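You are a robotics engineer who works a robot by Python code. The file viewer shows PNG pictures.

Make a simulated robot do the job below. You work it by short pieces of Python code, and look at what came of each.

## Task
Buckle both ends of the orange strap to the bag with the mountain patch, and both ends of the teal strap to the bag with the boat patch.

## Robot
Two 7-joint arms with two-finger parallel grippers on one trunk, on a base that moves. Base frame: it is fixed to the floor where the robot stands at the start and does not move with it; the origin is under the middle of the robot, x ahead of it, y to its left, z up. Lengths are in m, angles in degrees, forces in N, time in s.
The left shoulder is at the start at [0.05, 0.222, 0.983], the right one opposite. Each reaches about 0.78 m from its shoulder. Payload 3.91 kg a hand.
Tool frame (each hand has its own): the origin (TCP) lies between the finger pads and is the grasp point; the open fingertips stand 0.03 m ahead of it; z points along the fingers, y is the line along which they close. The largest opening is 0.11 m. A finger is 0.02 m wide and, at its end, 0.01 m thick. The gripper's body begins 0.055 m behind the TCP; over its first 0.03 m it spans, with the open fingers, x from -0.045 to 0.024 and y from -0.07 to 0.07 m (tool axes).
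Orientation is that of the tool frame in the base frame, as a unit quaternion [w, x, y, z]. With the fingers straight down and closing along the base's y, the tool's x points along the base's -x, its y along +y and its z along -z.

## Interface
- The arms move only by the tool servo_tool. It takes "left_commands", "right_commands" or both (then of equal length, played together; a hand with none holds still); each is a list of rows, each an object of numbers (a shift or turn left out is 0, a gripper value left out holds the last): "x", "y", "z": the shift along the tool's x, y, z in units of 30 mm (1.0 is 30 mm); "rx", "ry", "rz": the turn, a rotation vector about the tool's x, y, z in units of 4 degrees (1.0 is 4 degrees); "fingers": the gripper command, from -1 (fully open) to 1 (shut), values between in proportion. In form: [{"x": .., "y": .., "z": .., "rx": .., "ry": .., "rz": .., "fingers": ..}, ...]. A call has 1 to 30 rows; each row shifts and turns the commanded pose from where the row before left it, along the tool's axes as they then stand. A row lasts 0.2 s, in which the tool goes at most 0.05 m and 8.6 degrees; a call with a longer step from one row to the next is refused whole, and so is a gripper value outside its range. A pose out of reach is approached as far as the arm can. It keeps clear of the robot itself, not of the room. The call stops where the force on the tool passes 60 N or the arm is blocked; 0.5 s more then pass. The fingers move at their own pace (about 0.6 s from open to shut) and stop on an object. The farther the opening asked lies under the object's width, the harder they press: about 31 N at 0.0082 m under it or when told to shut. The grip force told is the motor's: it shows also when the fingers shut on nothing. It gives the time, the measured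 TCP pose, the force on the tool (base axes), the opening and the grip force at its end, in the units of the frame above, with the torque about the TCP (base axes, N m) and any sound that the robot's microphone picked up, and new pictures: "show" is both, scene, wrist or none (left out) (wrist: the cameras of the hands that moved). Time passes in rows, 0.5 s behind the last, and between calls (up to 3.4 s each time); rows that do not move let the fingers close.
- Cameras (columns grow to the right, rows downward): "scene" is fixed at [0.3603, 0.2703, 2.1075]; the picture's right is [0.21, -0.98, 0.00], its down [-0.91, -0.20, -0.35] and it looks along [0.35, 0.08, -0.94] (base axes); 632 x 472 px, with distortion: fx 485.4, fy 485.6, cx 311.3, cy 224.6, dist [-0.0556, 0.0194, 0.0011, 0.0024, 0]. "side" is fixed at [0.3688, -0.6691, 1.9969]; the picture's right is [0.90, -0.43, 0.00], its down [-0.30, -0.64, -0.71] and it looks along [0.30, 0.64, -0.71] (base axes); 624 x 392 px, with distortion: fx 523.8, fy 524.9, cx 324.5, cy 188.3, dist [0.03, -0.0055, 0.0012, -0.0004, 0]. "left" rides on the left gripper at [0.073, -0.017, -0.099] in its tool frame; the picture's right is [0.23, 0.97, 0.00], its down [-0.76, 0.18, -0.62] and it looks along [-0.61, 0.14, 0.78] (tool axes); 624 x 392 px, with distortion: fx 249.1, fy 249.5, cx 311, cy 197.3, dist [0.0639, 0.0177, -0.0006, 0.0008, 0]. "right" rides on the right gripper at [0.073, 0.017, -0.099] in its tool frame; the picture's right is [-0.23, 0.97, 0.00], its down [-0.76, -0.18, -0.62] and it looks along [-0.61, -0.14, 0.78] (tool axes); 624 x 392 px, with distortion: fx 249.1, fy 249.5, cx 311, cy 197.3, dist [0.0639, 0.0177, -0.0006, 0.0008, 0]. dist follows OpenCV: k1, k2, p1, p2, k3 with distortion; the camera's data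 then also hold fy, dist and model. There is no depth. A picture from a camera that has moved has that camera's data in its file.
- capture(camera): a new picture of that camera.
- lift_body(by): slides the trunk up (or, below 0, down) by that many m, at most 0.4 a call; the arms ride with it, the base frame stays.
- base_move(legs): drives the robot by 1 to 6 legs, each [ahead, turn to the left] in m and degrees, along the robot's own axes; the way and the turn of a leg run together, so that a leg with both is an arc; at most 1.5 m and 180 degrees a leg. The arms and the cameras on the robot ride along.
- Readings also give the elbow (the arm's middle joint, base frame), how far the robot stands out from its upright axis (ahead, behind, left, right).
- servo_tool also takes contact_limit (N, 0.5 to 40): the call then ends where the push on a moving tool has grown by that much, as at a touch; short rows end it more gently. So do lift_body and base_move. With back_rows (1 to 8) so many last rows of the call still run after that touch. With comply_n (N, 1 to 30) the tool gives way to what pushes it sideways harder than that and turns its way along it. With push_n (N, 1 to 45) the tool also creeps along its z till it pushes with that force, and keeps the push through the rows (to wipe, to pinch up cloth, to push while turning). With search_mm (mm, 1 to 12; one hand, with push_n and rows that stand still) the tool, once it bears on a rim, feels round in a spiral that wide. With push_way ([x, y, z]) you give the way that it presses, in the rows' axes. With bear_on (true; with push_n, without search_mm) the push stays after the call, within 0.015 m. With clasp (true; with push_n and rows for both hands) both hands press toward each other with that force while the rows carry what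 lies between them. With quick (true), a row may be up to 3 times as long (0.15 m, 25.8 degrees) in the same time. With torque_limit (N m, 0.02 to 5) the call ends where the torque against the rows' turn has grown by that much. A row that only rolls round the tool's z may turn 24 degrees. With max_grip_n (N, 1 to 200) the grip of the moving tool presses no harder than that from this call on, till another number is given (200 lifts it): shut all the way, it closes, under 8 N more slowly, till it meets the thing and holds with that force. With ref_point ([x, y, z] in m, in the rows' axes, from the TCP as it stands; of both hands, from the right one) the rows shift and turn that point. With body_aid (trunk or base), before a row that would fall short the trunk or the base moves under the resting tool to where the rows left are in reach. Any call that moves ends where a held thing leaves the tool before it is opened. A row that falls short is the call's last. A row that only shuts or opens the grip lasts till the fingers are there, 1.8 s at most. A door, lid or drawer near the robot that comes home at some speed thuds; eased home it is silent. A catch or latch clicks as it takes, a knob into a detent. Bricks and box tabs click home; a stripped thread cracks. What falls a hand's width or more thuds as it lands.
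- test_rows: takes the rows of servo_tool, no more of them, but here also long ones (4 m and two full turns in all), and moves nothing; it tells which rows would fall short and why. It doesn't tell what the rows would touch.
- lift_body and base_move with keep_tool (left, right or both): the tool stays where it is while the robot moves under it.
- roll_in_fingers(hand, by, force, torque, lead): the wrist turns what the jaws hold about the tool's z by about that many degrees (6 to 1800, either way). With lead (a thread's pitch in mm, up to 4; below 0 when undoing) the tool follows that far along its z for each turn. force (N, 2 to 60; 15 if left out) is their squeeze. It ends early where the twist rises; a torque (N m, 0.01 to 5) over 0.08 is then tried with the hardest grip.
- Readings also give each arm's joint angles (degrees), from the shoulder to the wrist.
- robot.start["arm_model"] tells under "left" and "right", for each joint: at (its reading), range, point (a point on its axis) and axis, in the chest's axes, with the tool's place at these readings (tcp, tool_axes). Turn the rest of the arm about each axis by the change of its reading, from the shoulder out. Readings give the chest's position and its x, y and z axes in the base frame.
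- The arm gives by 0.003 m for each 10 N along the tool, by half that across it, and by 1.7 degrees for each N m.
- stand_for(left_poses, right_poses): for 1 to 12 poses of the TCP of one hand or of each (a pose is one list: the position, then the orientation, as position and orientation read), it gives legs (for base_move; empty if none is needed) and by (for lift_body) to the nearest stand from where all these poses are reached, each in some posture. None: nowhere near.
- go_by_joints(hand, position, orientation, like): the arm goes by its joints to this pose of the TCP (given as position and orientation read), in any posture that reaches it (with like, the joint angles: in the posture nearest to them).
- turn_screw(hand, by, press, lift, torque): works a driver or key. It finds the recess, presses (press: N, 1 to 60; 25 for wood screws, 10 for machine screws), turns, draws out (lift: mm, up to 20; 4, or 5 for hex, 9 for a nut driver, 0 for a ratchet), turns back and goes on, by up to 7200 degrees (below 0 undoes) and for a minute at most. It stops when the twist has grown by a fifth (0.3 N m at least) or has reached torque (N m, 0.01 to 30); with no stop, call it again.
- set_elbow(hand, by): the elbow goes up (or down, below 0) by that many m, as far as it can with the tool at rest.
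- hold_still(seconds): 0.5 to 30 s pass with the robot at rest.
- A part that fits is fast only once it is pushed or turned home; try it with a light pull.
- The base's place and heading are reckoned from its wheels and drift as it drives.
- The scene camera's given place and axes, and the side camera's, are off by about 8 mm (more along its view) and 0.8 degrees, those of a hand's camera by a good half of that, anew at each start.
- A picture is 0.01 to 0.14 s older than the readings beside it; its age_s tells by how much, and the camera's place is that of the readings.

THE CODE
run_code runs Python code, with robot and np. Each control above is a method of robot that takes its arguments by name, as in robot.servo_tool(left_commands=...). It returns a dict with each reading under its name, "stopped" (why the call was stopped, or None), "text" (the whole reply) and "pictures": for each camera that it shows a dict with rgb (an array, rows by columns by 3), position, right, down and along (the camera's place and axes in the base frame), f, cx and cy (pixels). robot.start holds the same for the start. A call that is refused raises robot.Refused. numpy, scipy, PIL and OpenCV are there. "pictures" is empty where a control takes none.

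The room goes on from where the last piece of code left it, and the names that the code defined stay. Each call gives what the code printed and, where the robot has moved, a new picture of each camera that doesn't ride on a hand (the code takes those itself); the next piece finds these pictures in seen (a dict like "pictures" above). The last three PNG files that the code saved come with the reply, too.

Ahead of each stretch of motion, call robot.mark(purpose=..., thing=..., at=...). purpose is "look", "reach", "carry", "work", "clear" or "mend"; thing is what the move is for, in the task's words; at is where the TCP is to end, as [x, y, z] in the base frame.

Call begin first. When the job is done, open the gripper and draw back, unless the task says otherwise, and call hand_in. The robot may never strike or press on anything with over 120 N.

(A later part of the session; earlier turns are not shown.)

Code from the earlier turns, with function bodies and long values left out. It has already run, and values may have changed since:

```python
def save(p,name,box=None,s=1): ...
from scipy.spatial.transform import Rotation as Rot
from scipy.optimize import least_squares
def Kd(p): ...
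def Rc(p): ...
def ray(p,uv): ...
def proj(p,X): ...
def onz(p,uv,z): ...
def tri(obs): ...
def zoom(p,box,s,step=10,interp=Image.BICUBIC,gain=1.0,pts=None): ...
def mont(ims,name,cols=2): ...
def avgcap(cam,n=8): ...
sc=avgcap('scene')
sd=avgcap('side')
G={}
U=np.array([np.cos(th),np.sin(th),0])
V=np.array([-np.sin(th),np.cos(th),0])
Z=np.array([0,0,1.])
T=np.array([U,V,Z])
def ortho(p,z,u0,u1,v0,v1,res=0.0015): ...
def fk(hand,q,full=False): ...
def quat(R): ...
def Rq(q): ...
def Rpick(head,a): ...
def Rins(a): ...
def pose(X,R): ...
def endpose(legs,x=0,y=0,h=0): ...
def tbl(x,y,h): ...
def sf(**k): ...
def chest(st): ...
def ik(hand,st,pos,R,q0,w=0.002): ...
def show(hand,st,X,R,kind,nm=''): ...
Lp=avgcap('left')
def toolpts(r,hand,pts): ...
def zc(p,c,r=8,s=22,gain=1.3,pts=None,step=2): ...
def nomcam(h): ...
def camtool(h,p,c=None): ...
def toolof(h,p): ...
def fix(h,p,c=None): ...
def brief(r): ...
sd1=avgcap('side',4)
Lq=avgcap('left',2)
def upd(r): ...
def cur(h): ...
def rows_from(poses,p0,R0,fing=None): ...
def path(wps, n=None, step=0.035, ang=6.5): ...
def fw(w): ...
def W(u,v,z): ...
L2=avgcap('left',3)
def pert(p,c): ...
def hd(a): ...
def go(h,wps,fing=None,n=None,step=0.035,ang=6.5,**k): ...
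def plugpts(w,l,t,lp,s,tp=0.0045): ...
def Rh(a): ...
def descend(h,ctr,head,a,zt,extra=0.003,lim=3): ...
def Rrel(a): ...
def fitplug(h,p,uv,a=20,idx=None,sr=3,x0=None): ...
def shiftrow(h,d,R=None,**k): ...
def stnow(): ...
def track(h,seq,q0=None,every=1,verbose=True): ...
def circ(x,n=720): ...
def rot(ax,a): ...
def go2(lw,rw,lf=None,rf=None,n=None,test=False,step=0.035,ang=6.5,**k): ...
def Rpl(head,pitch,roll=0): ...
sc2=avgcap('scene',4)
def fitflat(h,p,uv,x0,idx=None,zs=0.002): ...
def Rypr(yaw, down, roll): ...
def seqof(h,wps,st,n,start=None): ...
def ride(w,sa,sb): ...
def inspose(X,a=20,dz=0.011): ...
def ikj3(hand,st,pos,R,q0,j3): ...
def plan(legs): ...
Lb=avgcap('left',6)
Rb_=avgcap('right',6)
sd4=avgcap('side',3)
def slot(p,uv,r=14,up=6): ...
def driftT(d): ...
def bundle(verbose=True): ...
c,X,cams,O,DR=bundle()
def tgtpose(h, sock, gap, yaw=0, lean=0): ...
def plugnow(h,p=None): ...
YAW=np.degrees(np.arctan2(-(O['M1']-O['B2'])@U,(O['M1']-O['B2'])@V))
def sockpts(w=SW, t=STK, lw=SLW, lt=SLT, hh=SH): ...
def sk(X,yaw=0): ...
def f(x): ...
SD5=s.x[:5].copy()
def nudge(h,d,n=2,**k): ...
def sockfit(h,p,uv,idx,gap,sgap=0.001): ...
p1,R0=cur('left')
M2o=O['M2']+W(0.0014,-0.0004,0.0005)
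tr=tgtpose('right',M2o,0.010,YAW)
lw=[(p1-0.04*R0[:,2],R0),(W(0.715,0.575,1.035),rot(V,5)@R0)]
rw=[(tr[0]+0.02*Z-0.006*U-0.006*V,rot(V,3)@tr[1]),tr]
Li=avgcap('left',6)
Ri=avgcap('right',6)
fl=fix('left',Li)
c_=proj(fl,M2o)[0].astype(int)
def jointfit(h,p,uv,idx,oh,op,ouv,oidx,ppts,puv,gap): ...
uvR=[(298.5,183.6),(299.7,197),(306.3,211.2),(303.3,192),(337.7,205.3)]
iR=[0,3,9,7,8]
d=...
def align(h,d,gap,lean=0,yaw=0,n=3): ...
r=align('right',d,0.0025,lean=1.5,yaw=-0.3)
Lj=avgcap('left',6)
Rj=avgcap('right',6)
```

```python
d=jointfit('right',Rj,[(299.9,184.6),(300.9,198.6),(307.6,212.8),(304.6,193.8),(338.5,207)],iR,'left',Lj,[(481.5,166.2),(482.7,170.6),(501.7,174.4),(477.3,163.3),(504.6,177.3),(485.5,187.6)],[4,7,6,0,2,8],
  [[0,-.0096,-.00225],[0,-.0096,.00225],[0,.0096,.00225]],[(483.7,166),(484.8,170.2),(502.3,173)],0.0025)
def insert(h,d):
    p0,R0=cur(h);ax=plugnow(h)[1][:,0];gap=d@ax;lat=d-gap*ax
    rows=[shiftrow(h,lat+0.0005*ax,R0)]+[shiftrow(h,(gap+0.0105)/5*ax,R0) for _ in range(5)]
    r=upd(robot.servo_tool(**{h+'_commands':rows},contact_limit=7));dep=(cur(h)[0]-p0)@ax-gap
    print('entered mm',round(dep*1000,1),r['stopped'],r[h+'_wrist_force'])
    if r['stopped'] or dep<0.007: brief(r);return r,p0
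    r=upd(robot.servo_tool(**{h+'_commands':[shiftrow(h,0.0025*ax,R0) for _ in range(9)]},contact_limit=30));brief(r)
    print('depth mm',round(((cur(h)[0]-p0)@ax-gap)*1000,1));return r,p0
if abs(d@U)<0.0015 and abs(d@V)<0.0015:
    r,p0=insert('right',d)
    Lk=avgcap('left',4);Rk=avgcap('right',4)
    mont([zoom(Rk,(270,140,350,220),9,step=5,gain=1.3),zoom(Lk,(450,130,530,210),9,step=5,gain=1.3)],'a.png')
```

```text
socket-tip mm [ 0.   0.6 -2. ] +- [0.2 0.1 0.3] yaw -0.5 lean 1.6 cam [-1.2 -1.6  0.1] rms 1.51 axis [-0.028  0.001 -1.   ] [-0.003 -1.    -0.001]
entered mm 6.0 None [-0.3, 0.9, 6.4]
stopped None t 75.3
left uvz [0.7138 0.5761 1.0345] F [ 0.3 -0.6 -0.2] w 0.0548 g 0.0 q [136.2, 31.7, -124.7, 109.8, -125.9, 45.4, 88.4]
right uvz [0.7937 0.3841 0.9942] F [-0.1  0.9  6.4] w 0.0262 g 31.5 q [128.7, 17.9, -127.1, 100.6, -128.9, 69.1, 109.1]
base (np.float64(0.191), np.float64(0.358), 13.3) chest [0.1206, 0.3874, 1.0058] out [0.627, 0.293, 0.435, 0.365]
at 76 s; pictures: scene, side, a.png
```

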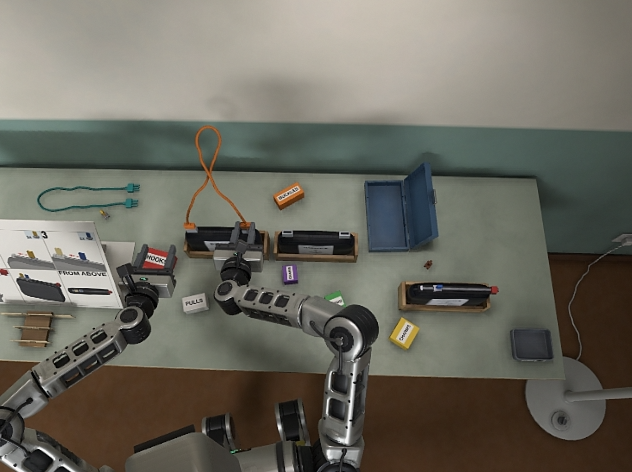

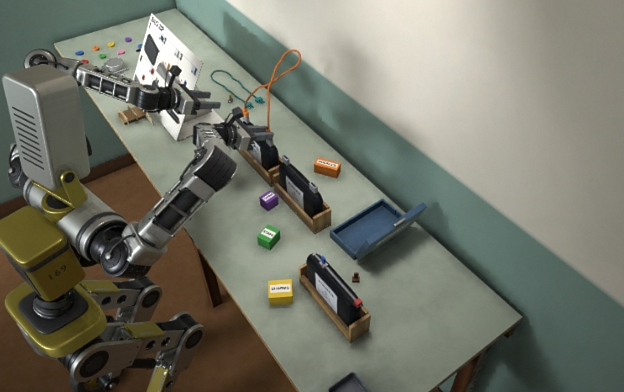

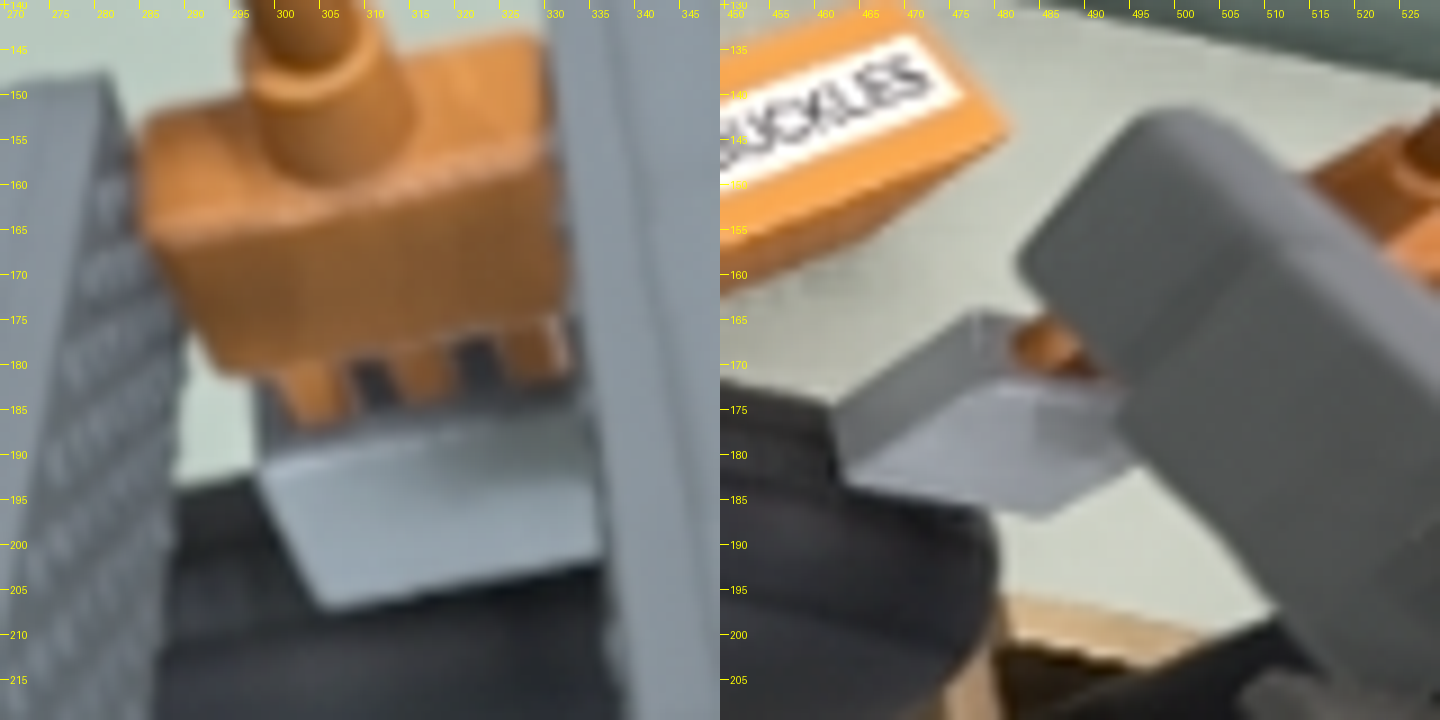

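```python
p1,R0=cur('right');ax=plugnow('right')[1][:,0]
r=upd(robot.servo_tool(right_commands=[shiftrow('right',0.0025*ax,R0) for _ in range(9)],contact_limit=25));brief(r);print(T@(cur('right')[0]-p0))
Lk=avgcap('left',4);Rk=avgcap('right',4)
mont([zoom(Rk,(270,140,350,220),9,step=5,gain=1.3),zoom(Lk,(450,130,530,210),9,step=5,gain=1.3)],'a.png')
```

```text
stopped None t 77.8
left uvz [0.7119 0.5757 1.0366] F [-0.  -0.6  0. ] w 0.0548 g 0.0 q [136.1, 31.7, -124.7, 109.7, -125.9, 45.3, 88.4]
right uvz [0.7926 0.3843 0.9828] F [-1.7 -1.1 21.4] w 0.0262 g 30.8 q [126.8, 17.7, -127.7, 101.5, -132.6, 70.5, 112.4]
base (np.float64(0.191), np.float64(0.358), 13.3) chest [0.1191, 0.3868, 1.0055] out [0.626, 0.293, 0.435, 0.363]
heard snap
[-0.00107167 -0.00166609 -0.02151216]
at 78 s; pictures: scene, side, a.png
```

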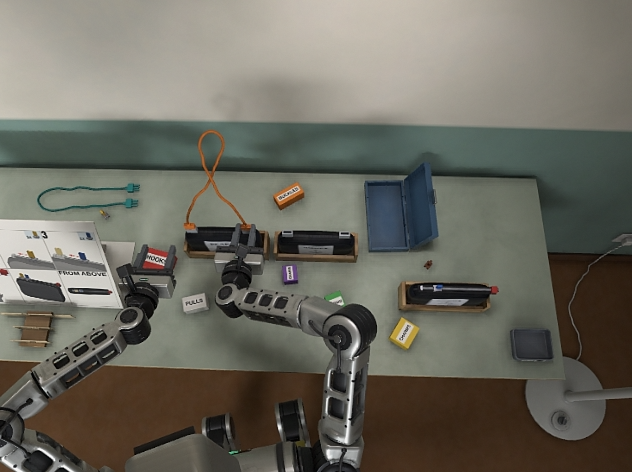

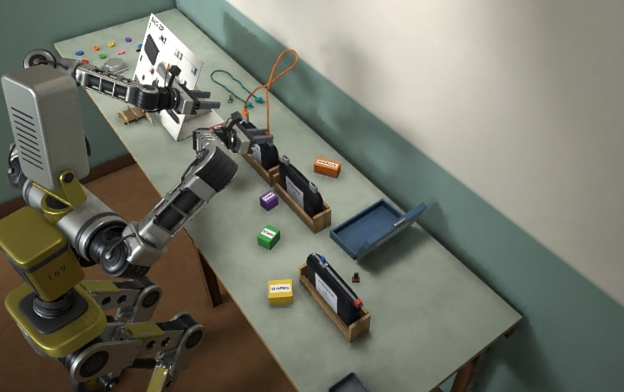

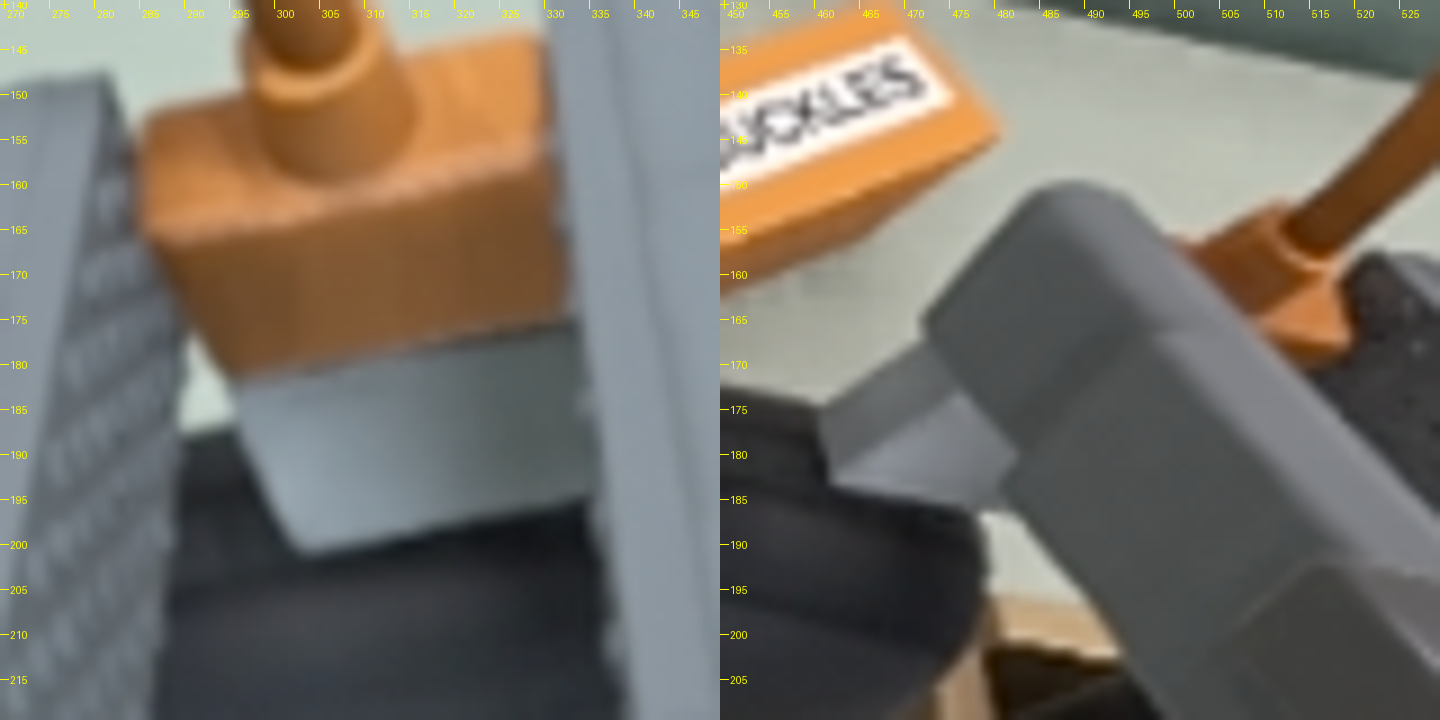

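```python
p1,R0=cur('right')
r=upd(robot.servo_tool(right_commands=[shiftrow('right',-dz*ax,R0) for dz in (0.005,0.005,0.004,0.0025,0.0015)]));brief(r);print(T@(cur('right')[0]-p0))
Lk2=avgcap('left',4);Rk2=avgcap('right',4)
mont([zoom(Rk2,(270,140,350,220),9,step=5,gain=1.3),zoom(Lk2,(450,130,530,210),9,step=5,gain=1.3)],'a.png')
```

```text
stopped None t 79.8
left uvz [0.7136 0.5768 1.0355] F [ 0.6  0.1 -0.3] w 0.0548 g 0.0 q [136.2, 31.7, -124.7, 109.6, -125.8, 45.3, 88.2]
right uvz [0.7938 0.3828 0.9855] F [ 0.6  0.3 -2.2] w 0.0262 g 30.7 q [127.6, 18.3, -126.7, 100.7, -129.3, 69.4, 108.8]
base (np.float64(0.191), np.float64(0.358), 13.3) chest [0.1212, 0.387, 1.0051] out [0.627, 0.293, 0.434, 0.367]
[ 0.00093002 -0.0010593  -0.01633196]
at 80 s; pictures: scene, side, a.png
```

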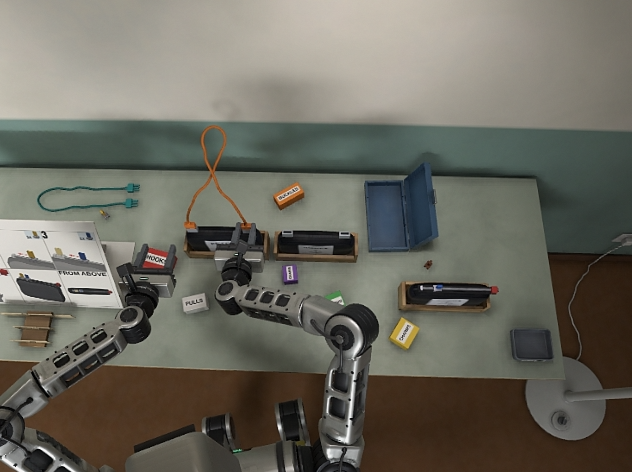

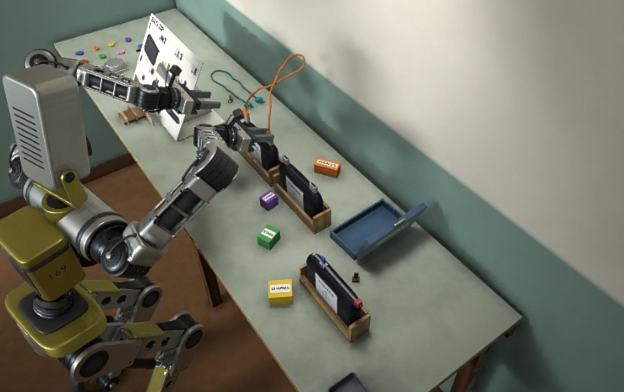

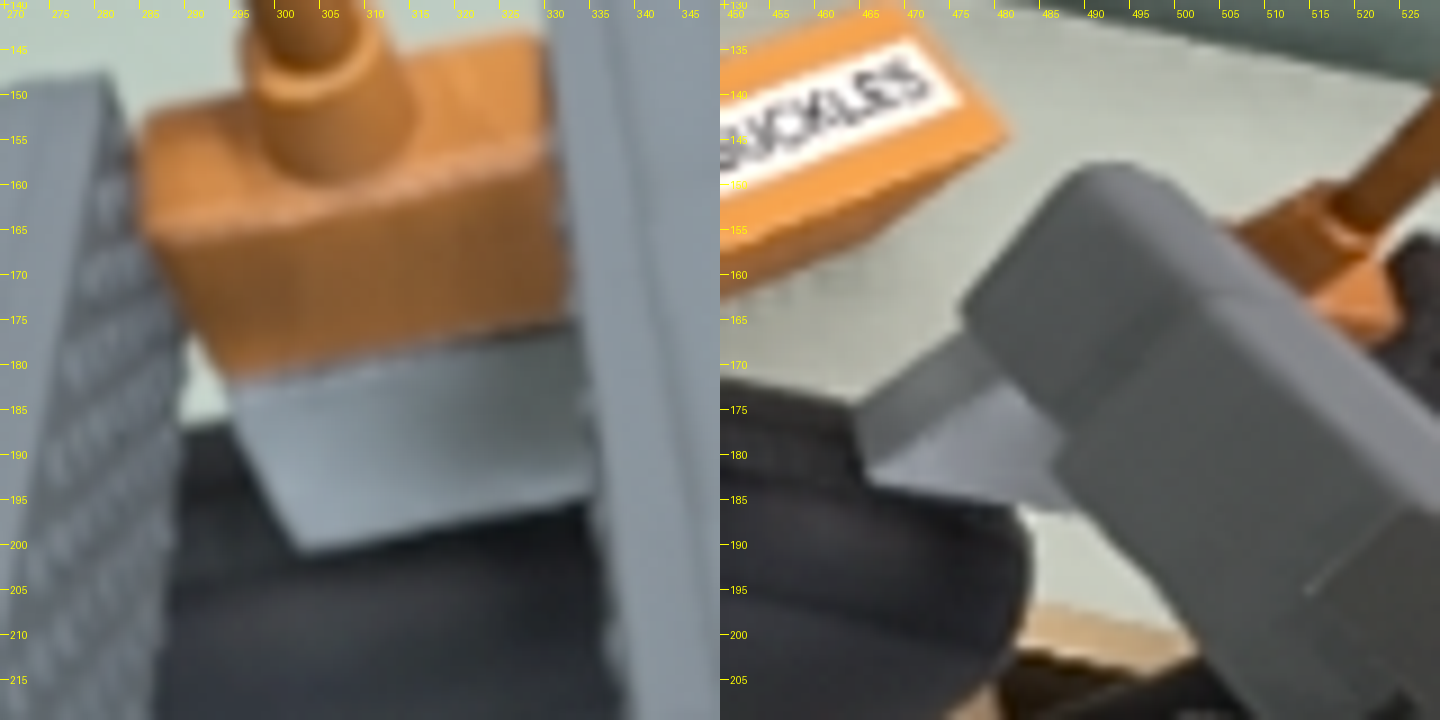

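```python
p1,R0=cur('right')
robot.mark(purpose='clear',thing='second end of the orange strap',at=[float(x) for x in p1-0.05*R0[:,2]])
r=upd(robot.servo_tool(right_commands=[shiftrow('right',0.003*ax,R0),dict(fingers=fw(0.055))]+[shiftrow('right',-dd*R0[:,2],R0,fingers=fw(0.055)) for dd in (0.012,0.02,0.018)]));brief(r)
sc5=avgcap('scene',4);sd5=avgcap('side',4);Lm=avgcap('left',4);Rm=avgcap('right',4)
mont([zoom(Lp,(380,40,520,140),5,step=10,gain=1.8),zoom(sd1,(170,220,310,320),5,step=10,gain=1.8),zoom(sd4,(170,220,310,320),5,step=10,gain=1.8),zoom(sc2,(310,372,450,472),5,step=10,gain=1.8)],'a.png')
mont([zoom(Lm,(0,0,624,300),2,step=50),zoom(Rm,(0,0,624,300),2,step=50)],'b.png',1)
```

```text
stopped None t 81.6
left uvz [0.7136 0.5769 1.035 ] F [-1.1 -0.8  0.1] w 0.0548 g 0.0 q [136.1, 31.7, -124.7, 109.7, -125.9, 45.3, 88.4]
right uvz [0.7483 0.3851 1.0005] F [-0.6 -0.4  0.7] w 0.0551 g 0.1 q [132.2, 18.9, -124.3, 109.4, -126.2, 75.1, 112.0]
base (np.float64(0.191), np.float64(0.358), 13.3) chest [0.1211, 0.3871, 1.0056] out [0.598, 0.293, 0.434, 0.369]
at 82 s; pictures: scene, side, a.png, b.png
```

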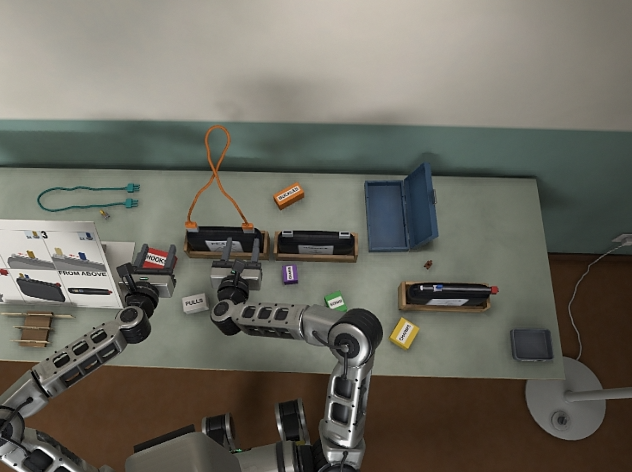

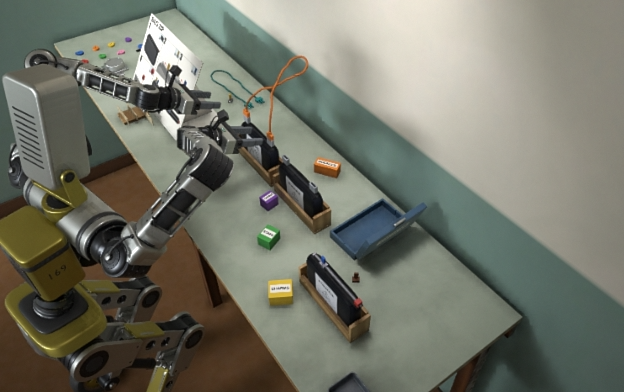

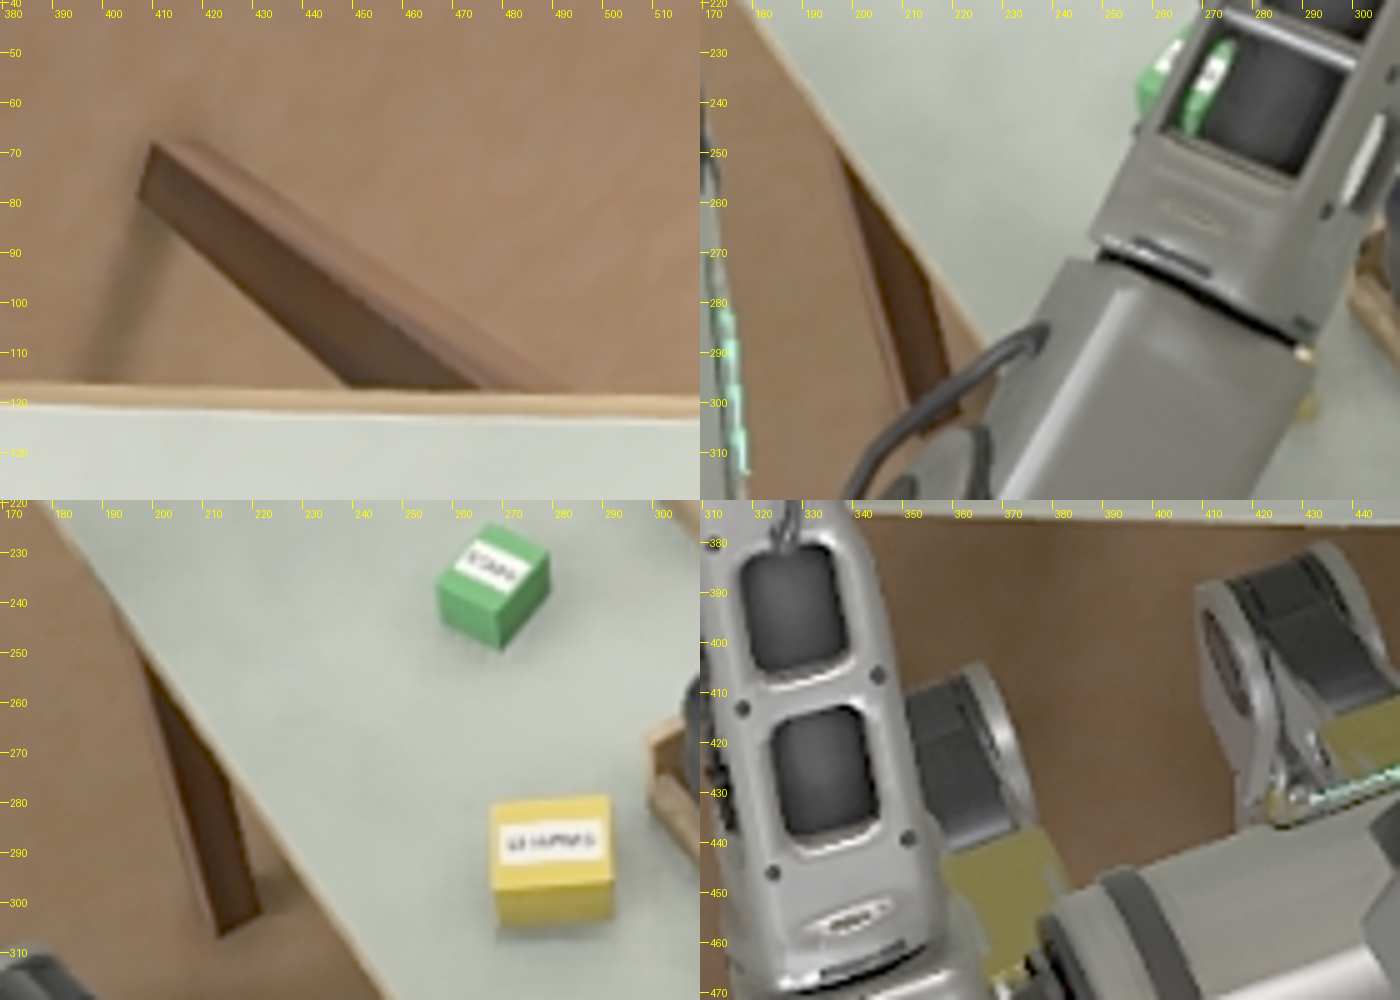

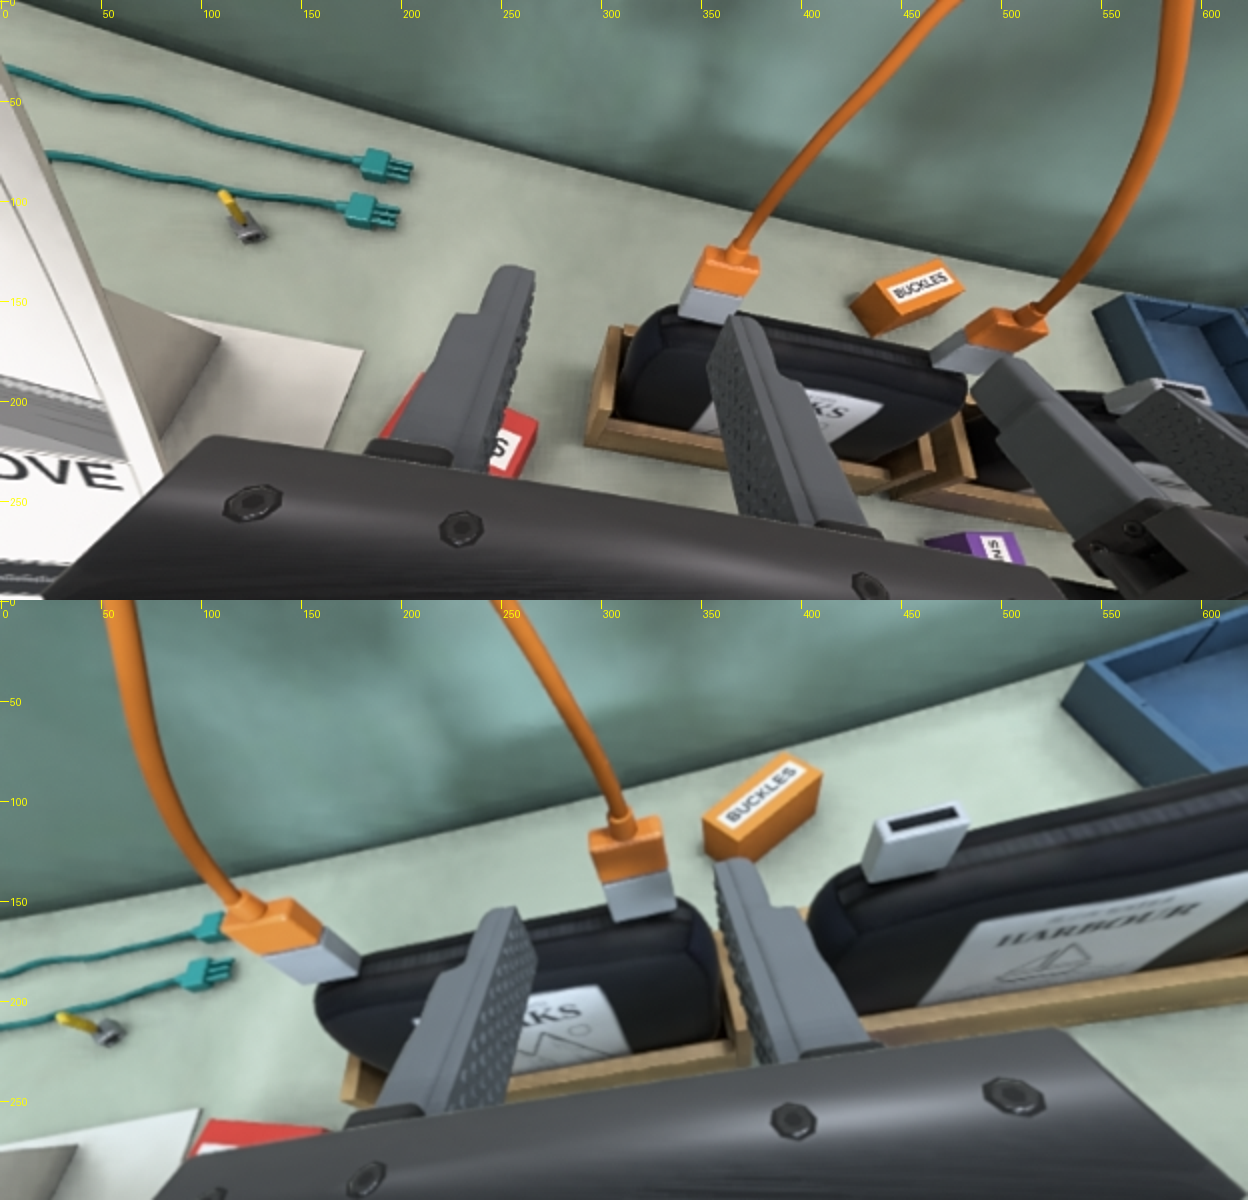

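```python
SC=cams['sc'];SD=cams['sd'];f0=fix('left',Lp)
print('leg',[(T@onz(f0,uv,0)).round(3)[:2] for uv in[(410,68),(421,68),(407,79)]],[(T@onz(SD,uv,0)).round(3)[:2] for uv in[(213,307),(222,302)]])
print('edge',[(T@onz(SC,uv,0.8)).round(3)[:2] for uv in[(0,360),(150,365),(300,372)]],[(T@onz(f0,uv,0.8)).round(3)[:2] for uv in[(450,122.3),(600,124)]])
cc=np.array([0.283,-0.036,0]);Rb=Rot.from_euler('z',-29.8,degrees=True).as_matrix()
for z in (0.1,0.2):print('wheel',z,[(Rb.T@(onz(SC,uv,z)-cc)).round(3)[:2] for uv in[(361,401),(330,440),(372,409),(342,449)]])
mont([zoom(sc,(80,210,140,320),6,step=10),zoom(sd,(140,5,230,145),5,step=10),zoom(Lb,(170,50,250,215),4,step=10),zoom(Rb_,(40,90,200,225),4,step=10)],'a.png',4)
# dado line
def edge(p,u,v0,v1):
    a=p['rgb'][v0:v1,u-2:u+3,0].astype(float).mean(1);g=np.abs(np.diff(a));i=g.argmax();w=g[max(i-2,0):i+3];return (u,v0+max(i-2,0)+(w*np.arange(len(w))).sum()/w.sum()+.5)
dl=[(SC,edge(sc,u,105,140)) for u in (60,200,300,450)]+[(SD,edge(sd,u,int(v)-15,int(v)+15)) for u,v in((260,40),(320,78),(400,130),(480,182))]
fq=cams['Lq'];dl+=[(fq,edge(Lq,u,260,295)) for u in (560,590,615)];f2=cams['L2'];dl+=[(f2,edge(L2,u,v-15,v+15)) for u,v in((520,235),(600,216))]
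def f(x): return [ (lambda o,v:(o+v*(x[0]-o@U)/(v@U))[2]-x[1])(*ray(c,uv)) for c,uv in dl]
s=least_squares(f,[1.09,1.05]);print('wall',s.x,s.fun.round(3))
```

```text
leg [array([0.584, 0.574]), array([0.583, 0.621]), array([0.626, 0.575])] [array([0.582, 0.578]), array([0.626, 0.578])]
edge [array([0.502, 1.046]), array([0.504, 0.636]), array([0.499, 0.242])] [array([0.501, 0.377]), array([0.502, 0.597])]
wheel 0.1 [array([0.058, 0.2  ]), array([-0.129,  0.196]), array([0.064, 0.149]), array([-0.122,  0.142])]
wheel 0.2 [array([0.051, 0.205]), array([-0.127,  0.202]), array([0.056, 0.157]), array([-0.12,  0.15])]
wall [1.0900797  1.04683729] [ 0.003  0.001 -0.001 -0.003  0.002 -0.001 -0.002  0.001 -0.     0.
  0.001 -0.001  0.001]
at 82 s; pictures: none, as the robot has not moved
```

```python
Rd_,td_=DR;cc=Rd_@np.array([0.1214,0.3881,0])+td_;Rb=Rd_@Rot.from_euler('z',24.1,degrees=True).as_matrix()
def ony(uv,y):
    o,v=ray(SD,uv);o=Rb.T@(o-cc);v=Rb.T@v;return (o+v*(y-o[1])/v[1]).round(3)
print('waist',ony((52,277),0),'hip',ony((98,330),-0.155),'hip top',ony((98,311),-0.155),'knee',ony((185,336),-0.155))
zp=ony((52,277),0)[2]
for z in (zp,zp-0.03):print('pelvis',z,[(Rb.T@(onz(SD,uv,z)-cc)).round(3)[:2] for uv in[(4,272),(52,324),(108,292),(75,250)]])
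mont([zoom(sc5,(175,115,265,235),7,step=10),zoom(sd5,(230,45,320,150),7,step=10)],'b.png')
```

```text
waist [-0.066  0.     0.852] hip [-0.062 -0.155  0.756] hip top [-0.04  -0.155  0.82 ] knee [ 0.146 -0.155  0.444]
pelvis 0.852 [array([-0.139,  0.11 ]), array([-0.136, -0.128]), array([ 0.002, -0.15 ]), array([0.02 , 0.036])]
pelvis 0.822 [array([-0.137,  0.141]), array([-0.134, -0.103]), array([ 0.008, -0.126]), array([0.026, 0.066])]
at 82 s; pictures: b.png
```

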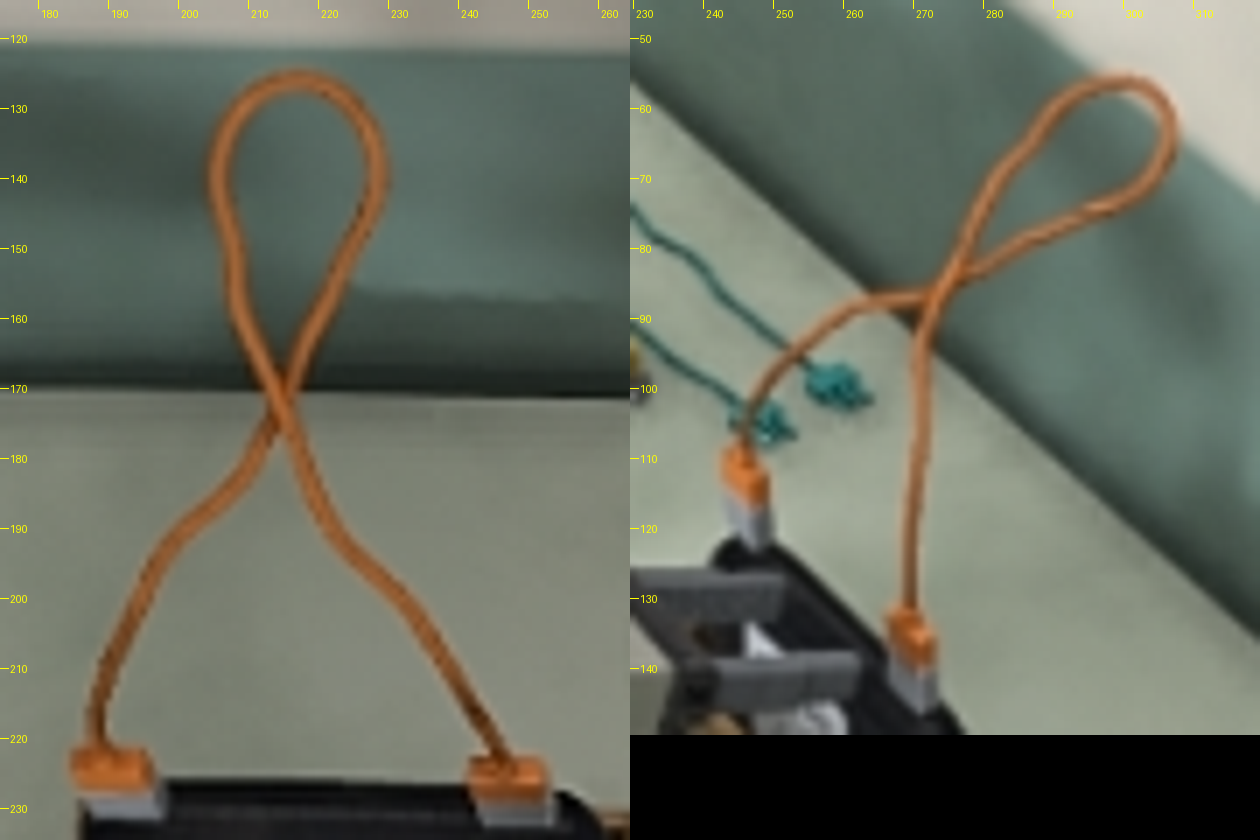

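View /workdir/runs/start0/a.png

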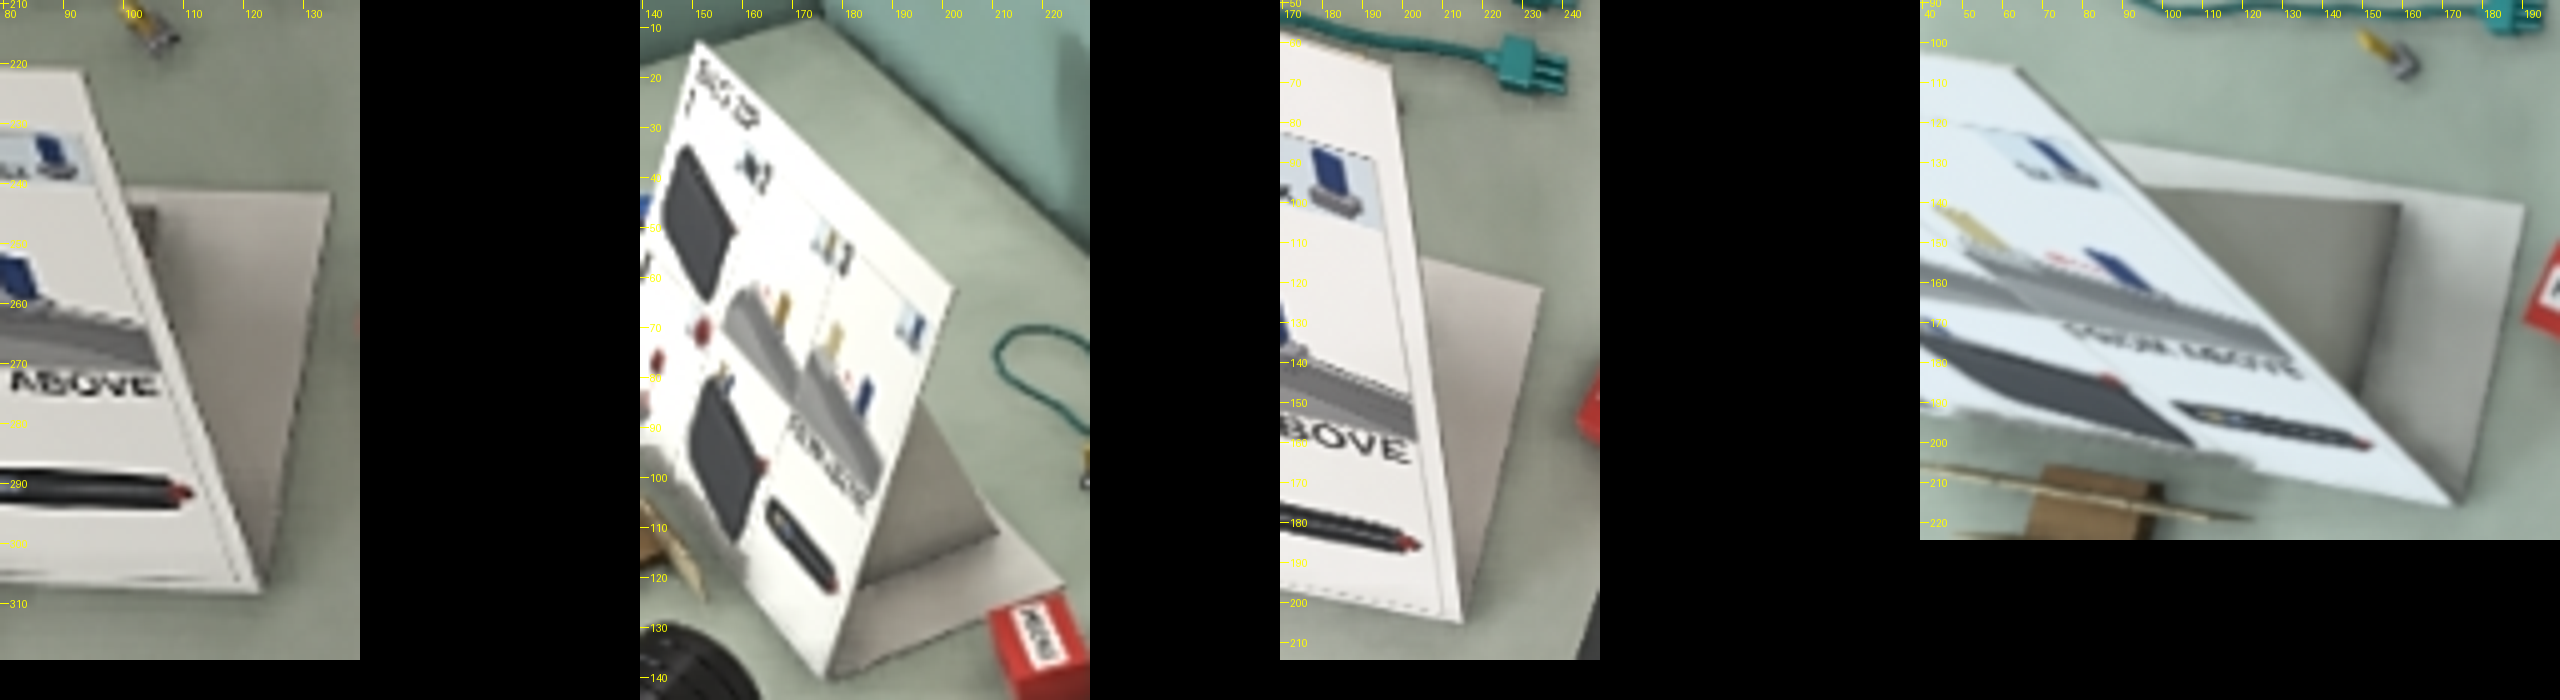

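```python
SHc,e=tri([(SC,(93,221.5)),(SD,(202.3,62)),(cams['Lb'],(197,66)),(cams['Rb'],(63,106))]);SHb,e2=tri([(SC,(123.3,308.3)),(SD,(177,140.5)),(cams['Lb'],(215,205)),(cams['Rb'],(174,216))]);print('sheet',T@SHc,e,T@SHb,e2)
YP,e=tri([(cams['Rb'],(160.5,105.5)),(cams['Lc'],(171,30)),(cams['Rc'],(109,75))]);print('pull',T@YP,e)
loop=[tri([(SC,a),(SD,b)])[0] for a,b in [((217,126),(304,58)),((214.5,172),(273,87)),((199,191),(256,90)),((226,196),(271,103))]]+[G['M1']+0.03*Z];print('loop',np.array([T@x for x in loop]).round(3))
shc=T@SHc;shb=T@SHb
SHEET=np.array([shb+(shc-shb)*t+[0,dv,0] for t in np.linspace(0,1,15) for dv in np.arange(0,0.43,0.02)])
LOOP=np.array([T@x for x in loop])
def segd(P_,a,b):
    t=np.clip((P_-a)@(b-a)/((b-a)@(b-a)),0,1);return np.linalg.norm(P_-a-np.outer(t,b-a),axis=1).min()
def clear(pts,P_): return round(min(segd(P_,pts[1],pts[3])-0.055,segd(P_,pts[3],pts[5])-0.05,np.linalg.norm(P_-pts[3],axis=1).min()-0.065),3)
Rg=Rpick(-88,18);tcp=G['tealNear']-0.006*Z-0.03*Rg[:,2]
for st in [(0.27,0.69,65,1.2),(0.28,0.64,70,1.2),(0.28,0.69,60,1.24),(0.28,0.62,75,1.2)]:
    for j3 in (-80,-110,-135):
        q,e,pts=ikj3('right',st,tcp,Rg,[60,60,j3,50,-60,70,30],j3);print(st,'e%.3f'%e,q.round(0),'elb',pts[3].round(2),'sheet',clear(pts,SHEET),'loop',clear(pts,LOOP))
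```

```text
sheet [0.80289852 0.72816406 1.06325117] [0.0007, 0.0003, 0.0006, 0.0001] [0.65270166 0.7293743  0.80320824] [0.0024, 0.0039, 0.0006, 0.0013]
pull [0.91908844 0.82589738 0.80524492] [0.0012, 0.0005, 0.0009]
loop [[1.013 0.441 1.143]
 [0.914 0.451 1.08 ]
 [0.873 0.487 1.066]
 [0.879 0.425 1.045]
 [0.827 0.525 0.988]]
(0.27, 0.69, 65, 1.2) e0.000 [  57.   66.  -80.   55. -100.   80.  -36.] elb [0.78 0.64 1.13] sheet 0.004 loop 0.12
(0.27, 0.69, 65, 1.2) e0.000 [  75.   66. -110.   55.  -87.   73.  -36.] elb [0.79 0.65 1.16] sheet 0.014 loop 0.141
(0.27, 0.69, 65, 1.2) e0.000 [  88.   62. -135.   55.  -73.   66.  -37.] elb [0.79 0.67 1.18] sheet 0.024 loop 0.167
(0.28, 0.64, 70, 1.2) e0.000 [ 57.  68. -80.  55. -99.  81. -33.] elb [0.8  0.62 1.13] sheet 0.014 loop 0.106
(0.28, 0.64, 70, 1.2) e0.000 [  75.   67. -110.   55.  -85.   74.  -33.] elb [0.8  0.64 1.16] sheet 0.022 loop 0.128
(0.28, 0.64, 70, 1.2) e0.000 [  88.   63. -135.   55.  -72.   67.  -34.] elb [0.8  0.66 1.18] sheet 0.029 loop 0.155
(0.28, 0.69, 60, 1.24) e0.000 [ 64.  18. -80. -30. -98.  71. -77.] elb [0.69 0.81 1.12] sheet -0.038 loop 0.257
(0.28, 0.69, 60, 1.24) e0.000 [  70.   54. -110.   45.  -85.   70.  -37.] elb [0.78 0.66 1.17] sheet 0.016 loop 0.157
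(0.28, 0.69, 60, 1.24) e0.000 [  80.   50. -135.   45.  -67.   63.  -39.] elb [0.78 0.68 1.19] sheet 0.026 loop 0.185
(0.28, 0.62, 75, 1.2) e0.000 [ 54.  72. -80.  56. -95.  79. -32.] elb [0.8  0.63 1.14] sheet 0.017 loop 0.109
(0.28, 0.62, 75, 1.2) e0.000 [  73.   72. -110.   56.  -84.   73.  -32.] elb [0.8  0.64 1.16] sheet 0.024 loop 0.13
(0.28, 0.62, 75, 1.2) e0.000 [  88.   68. -135.   56.  -72.   67.  -34.] elb [0.8  0.66 1.18] sheet 0.03 loop 0.154
at 82 s; pictures: none, as the robot has not moved
```

```python
for a in (5,10):
  Rg=Rpick(-88,a);tcp=G['tealNear']-0.006*Z-0.03*Rg[:,2]
  for st in [(0.28,0.64,70,1.22),(0.28,0.58,75,1.2),(0.29,0.55,80,1.2),(0.29,0.58,80,1.24),(0.29,0.5,85,1.18)]:
    out=[]
    for j3 in (-90,-115,-135):
        q,e,pts=ikj3('right',st,tcp,Rg,[70,65,j3,55,-85,70,-30],j3);out.append((round(e,3),int(q[3]),pts[3].round(2).tolist(),clear(pts,SHEET),clear(pts,LOOP)))
    print(a,st,*[tuple(map(lambda x: x if isinstance(x,list) else float(x),o)) for o in out])
```

```text
5 (0.28, 0.64, 70, 1.22) (0.0, 61.0, [0.8, 0.59, 1.17], 0.043, 0.1) (0.0, 61.0, [0.8, 0.61, 1.19], 0.045, 0.119) (0.0, 61.0, [0.8, 0.62, 1.2], 0.047, 0.138)
5 (0.28, 0.58, 75, 1.2) (0.0, 58.0, [0.8, 0.58, 1.15], 0.045, 0.081) (0.0, 58.0, [0.8, 0.59, 1.17], 0.046, 0.099) (0.0, 58.0, [0.8, 0.6, 1.19], 0.046, 0.118)
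5 (0.29, 0.55, 80, 1.2) (0.0, 60.0, [0.81, 0.58, 1.16], 0.051, 0.079) (0.0, 60.0, [0.81, 0.59, 1.17], 0.051, 0.094) (0.0, 60.0, [0.81, 0.6, 1.19], 0.051, 0.111)
5 (0.29, 0.58, 80, 1.24) (0.0, 58.0, [0.81, 0.6, 1.19], 0.05, 0.115) (0.0, 58.0, [0.81, 0.61, 1.2], 0.052, 0.131) (0.0, 58.0, [0.81, 0.63, 1.21], 0.053, 0.148)
5 (0.29, 0.5, 85, 1.18) (0.0, 56.0, [0.81, 0.57, 1.15], 0.049, 0.066) (0.0, 56.0, [0.81, 0.58, 1.16], 0.049, 0.08) (0.0, 56.0, [0.81, 0.59, 1.17], 0.048, 0.095)
10 (0.28, 0.64, 70, 1.22) (0.0, 57.0, [0.8, 0.61, 1.16], 0.033, 0.107) (0.0, 57.0, [0.8, 0.62, 1.18], 0.037, 0.128) (0.0, 57.0, [0.8, 0.64, 1.2], 0.041, 0.149)
10 (0.28, 0.58, 75, 1.2) (0.0, 54.0, [0.8, 0.6, 1.15], 0.033, 0.091) (0.0, 54.0, [0.8, 0.61, 1.17], 0.035, 0.11) (0.0, 54.0, [0.8, 0.62, 1.18], 0.037, 0.13)
10 (0.29, 0.55, 80, 1.2) (0.0, 56.0, [0.81, 0.59, 1.15], 0.04, 0.087) (0.0, 56.0, [0.81, 0.61, 1.17], 0.041, 0.105) (0.0, 56.0, [0.81, 0.62, 1.18], 0.042, 0.123)
10 (0.29, 0.58, 80, 1.24) (0.0, 55.0, [0.81, 0.62, 1.18], 0.041, 0.12) (0.0, 55.0, [0.81, 0.63, 1.2], 0.044, 0.139) (0.0, 55.0, [0.81, 0.64, 1.21], 0.047, 0.158)
10 (0.29, 0.5, 85, 1.18) (0.0, 51.0, [0.81, 0.59, 1.14], 0.037, 0.077) (0.0, 51.0, [0.8, 0.6, 1.15], 0.037, 0.093) (0.0, 51.0, [0.8, 0.61, 1.17], 0.037, 0.11)
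at 82 s; pictures: none, as the robot has not moved
```

```python
legs=[[0.03,52],[0.21,15]];print(plan(legs))
robot.mark(purpose='reach',thing='first end of the teal strap',at=[float(x) for x in O['tealNear']+0.024*Z])
r=upd(robot.lift_body(by=0.225));brief(r)
r=upd(robot.base_move(legs=legs));brief(r)
Ln=avgcap('left',4);Rn=avgcap('right',4)
mont([zoom(Ln,(0,0,624,300),2,step=50),zoom(Rn,(0,0,624,300),2,step=50)],'b.png',1)
```

```text
[(0.214, 0.377, 65.3), (0.276, 0.577, 80.3)]
stopped None t 84.9
left uvz [0.715  0.5762 1.2589] F [-0.6  0.8 -0.1] w 0.0548 g 0.2 q [136.0, 31.7, -124.5, 109.7, -125.9, 45.5, 88.2]
right uvz [0.7479 0.384  1.2269] F [-0.8  0.6  0.8] w 0.0551 g 0.0 q [132.8, 18.4, -125.1, 109.2, -125.7, 74.4, 112.4]
base (np.float64(0.191), np.float64(0.358), 13.3) chest [0.1209, 0.3871, 1.2299] out [0.597, 0.293, 0.435, 0.366]
stopped stopped in leg 2: the robot was blocked (the scanner: something stands in the base's way); the commanded pose is now the measured one t 93.0
left uvz [0.3083 1.0873 1.2599] F [-0.1 -0.2 -0.9] w 0.0548 g 0.1 q [135.8, 31.9, -124.2, 109.6, -125.9, 45.6, 88.0]
right uvz [0.4945 1.0309 1.227 ] F [ 0.1  0.1 -0.4] w 0.0551 g 0.0 q [132.8, 18.4, -124.9, 109.1, -125.6, 74.5, 112.2]
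base (np.float64(0.264), np.float64(0.523), 76.5) chest [0.1625, 0.563, 1.2299] out [0.597, 0.293, 0.435, 0.366]
at 93 s; pictures: scene, side, b.png
```

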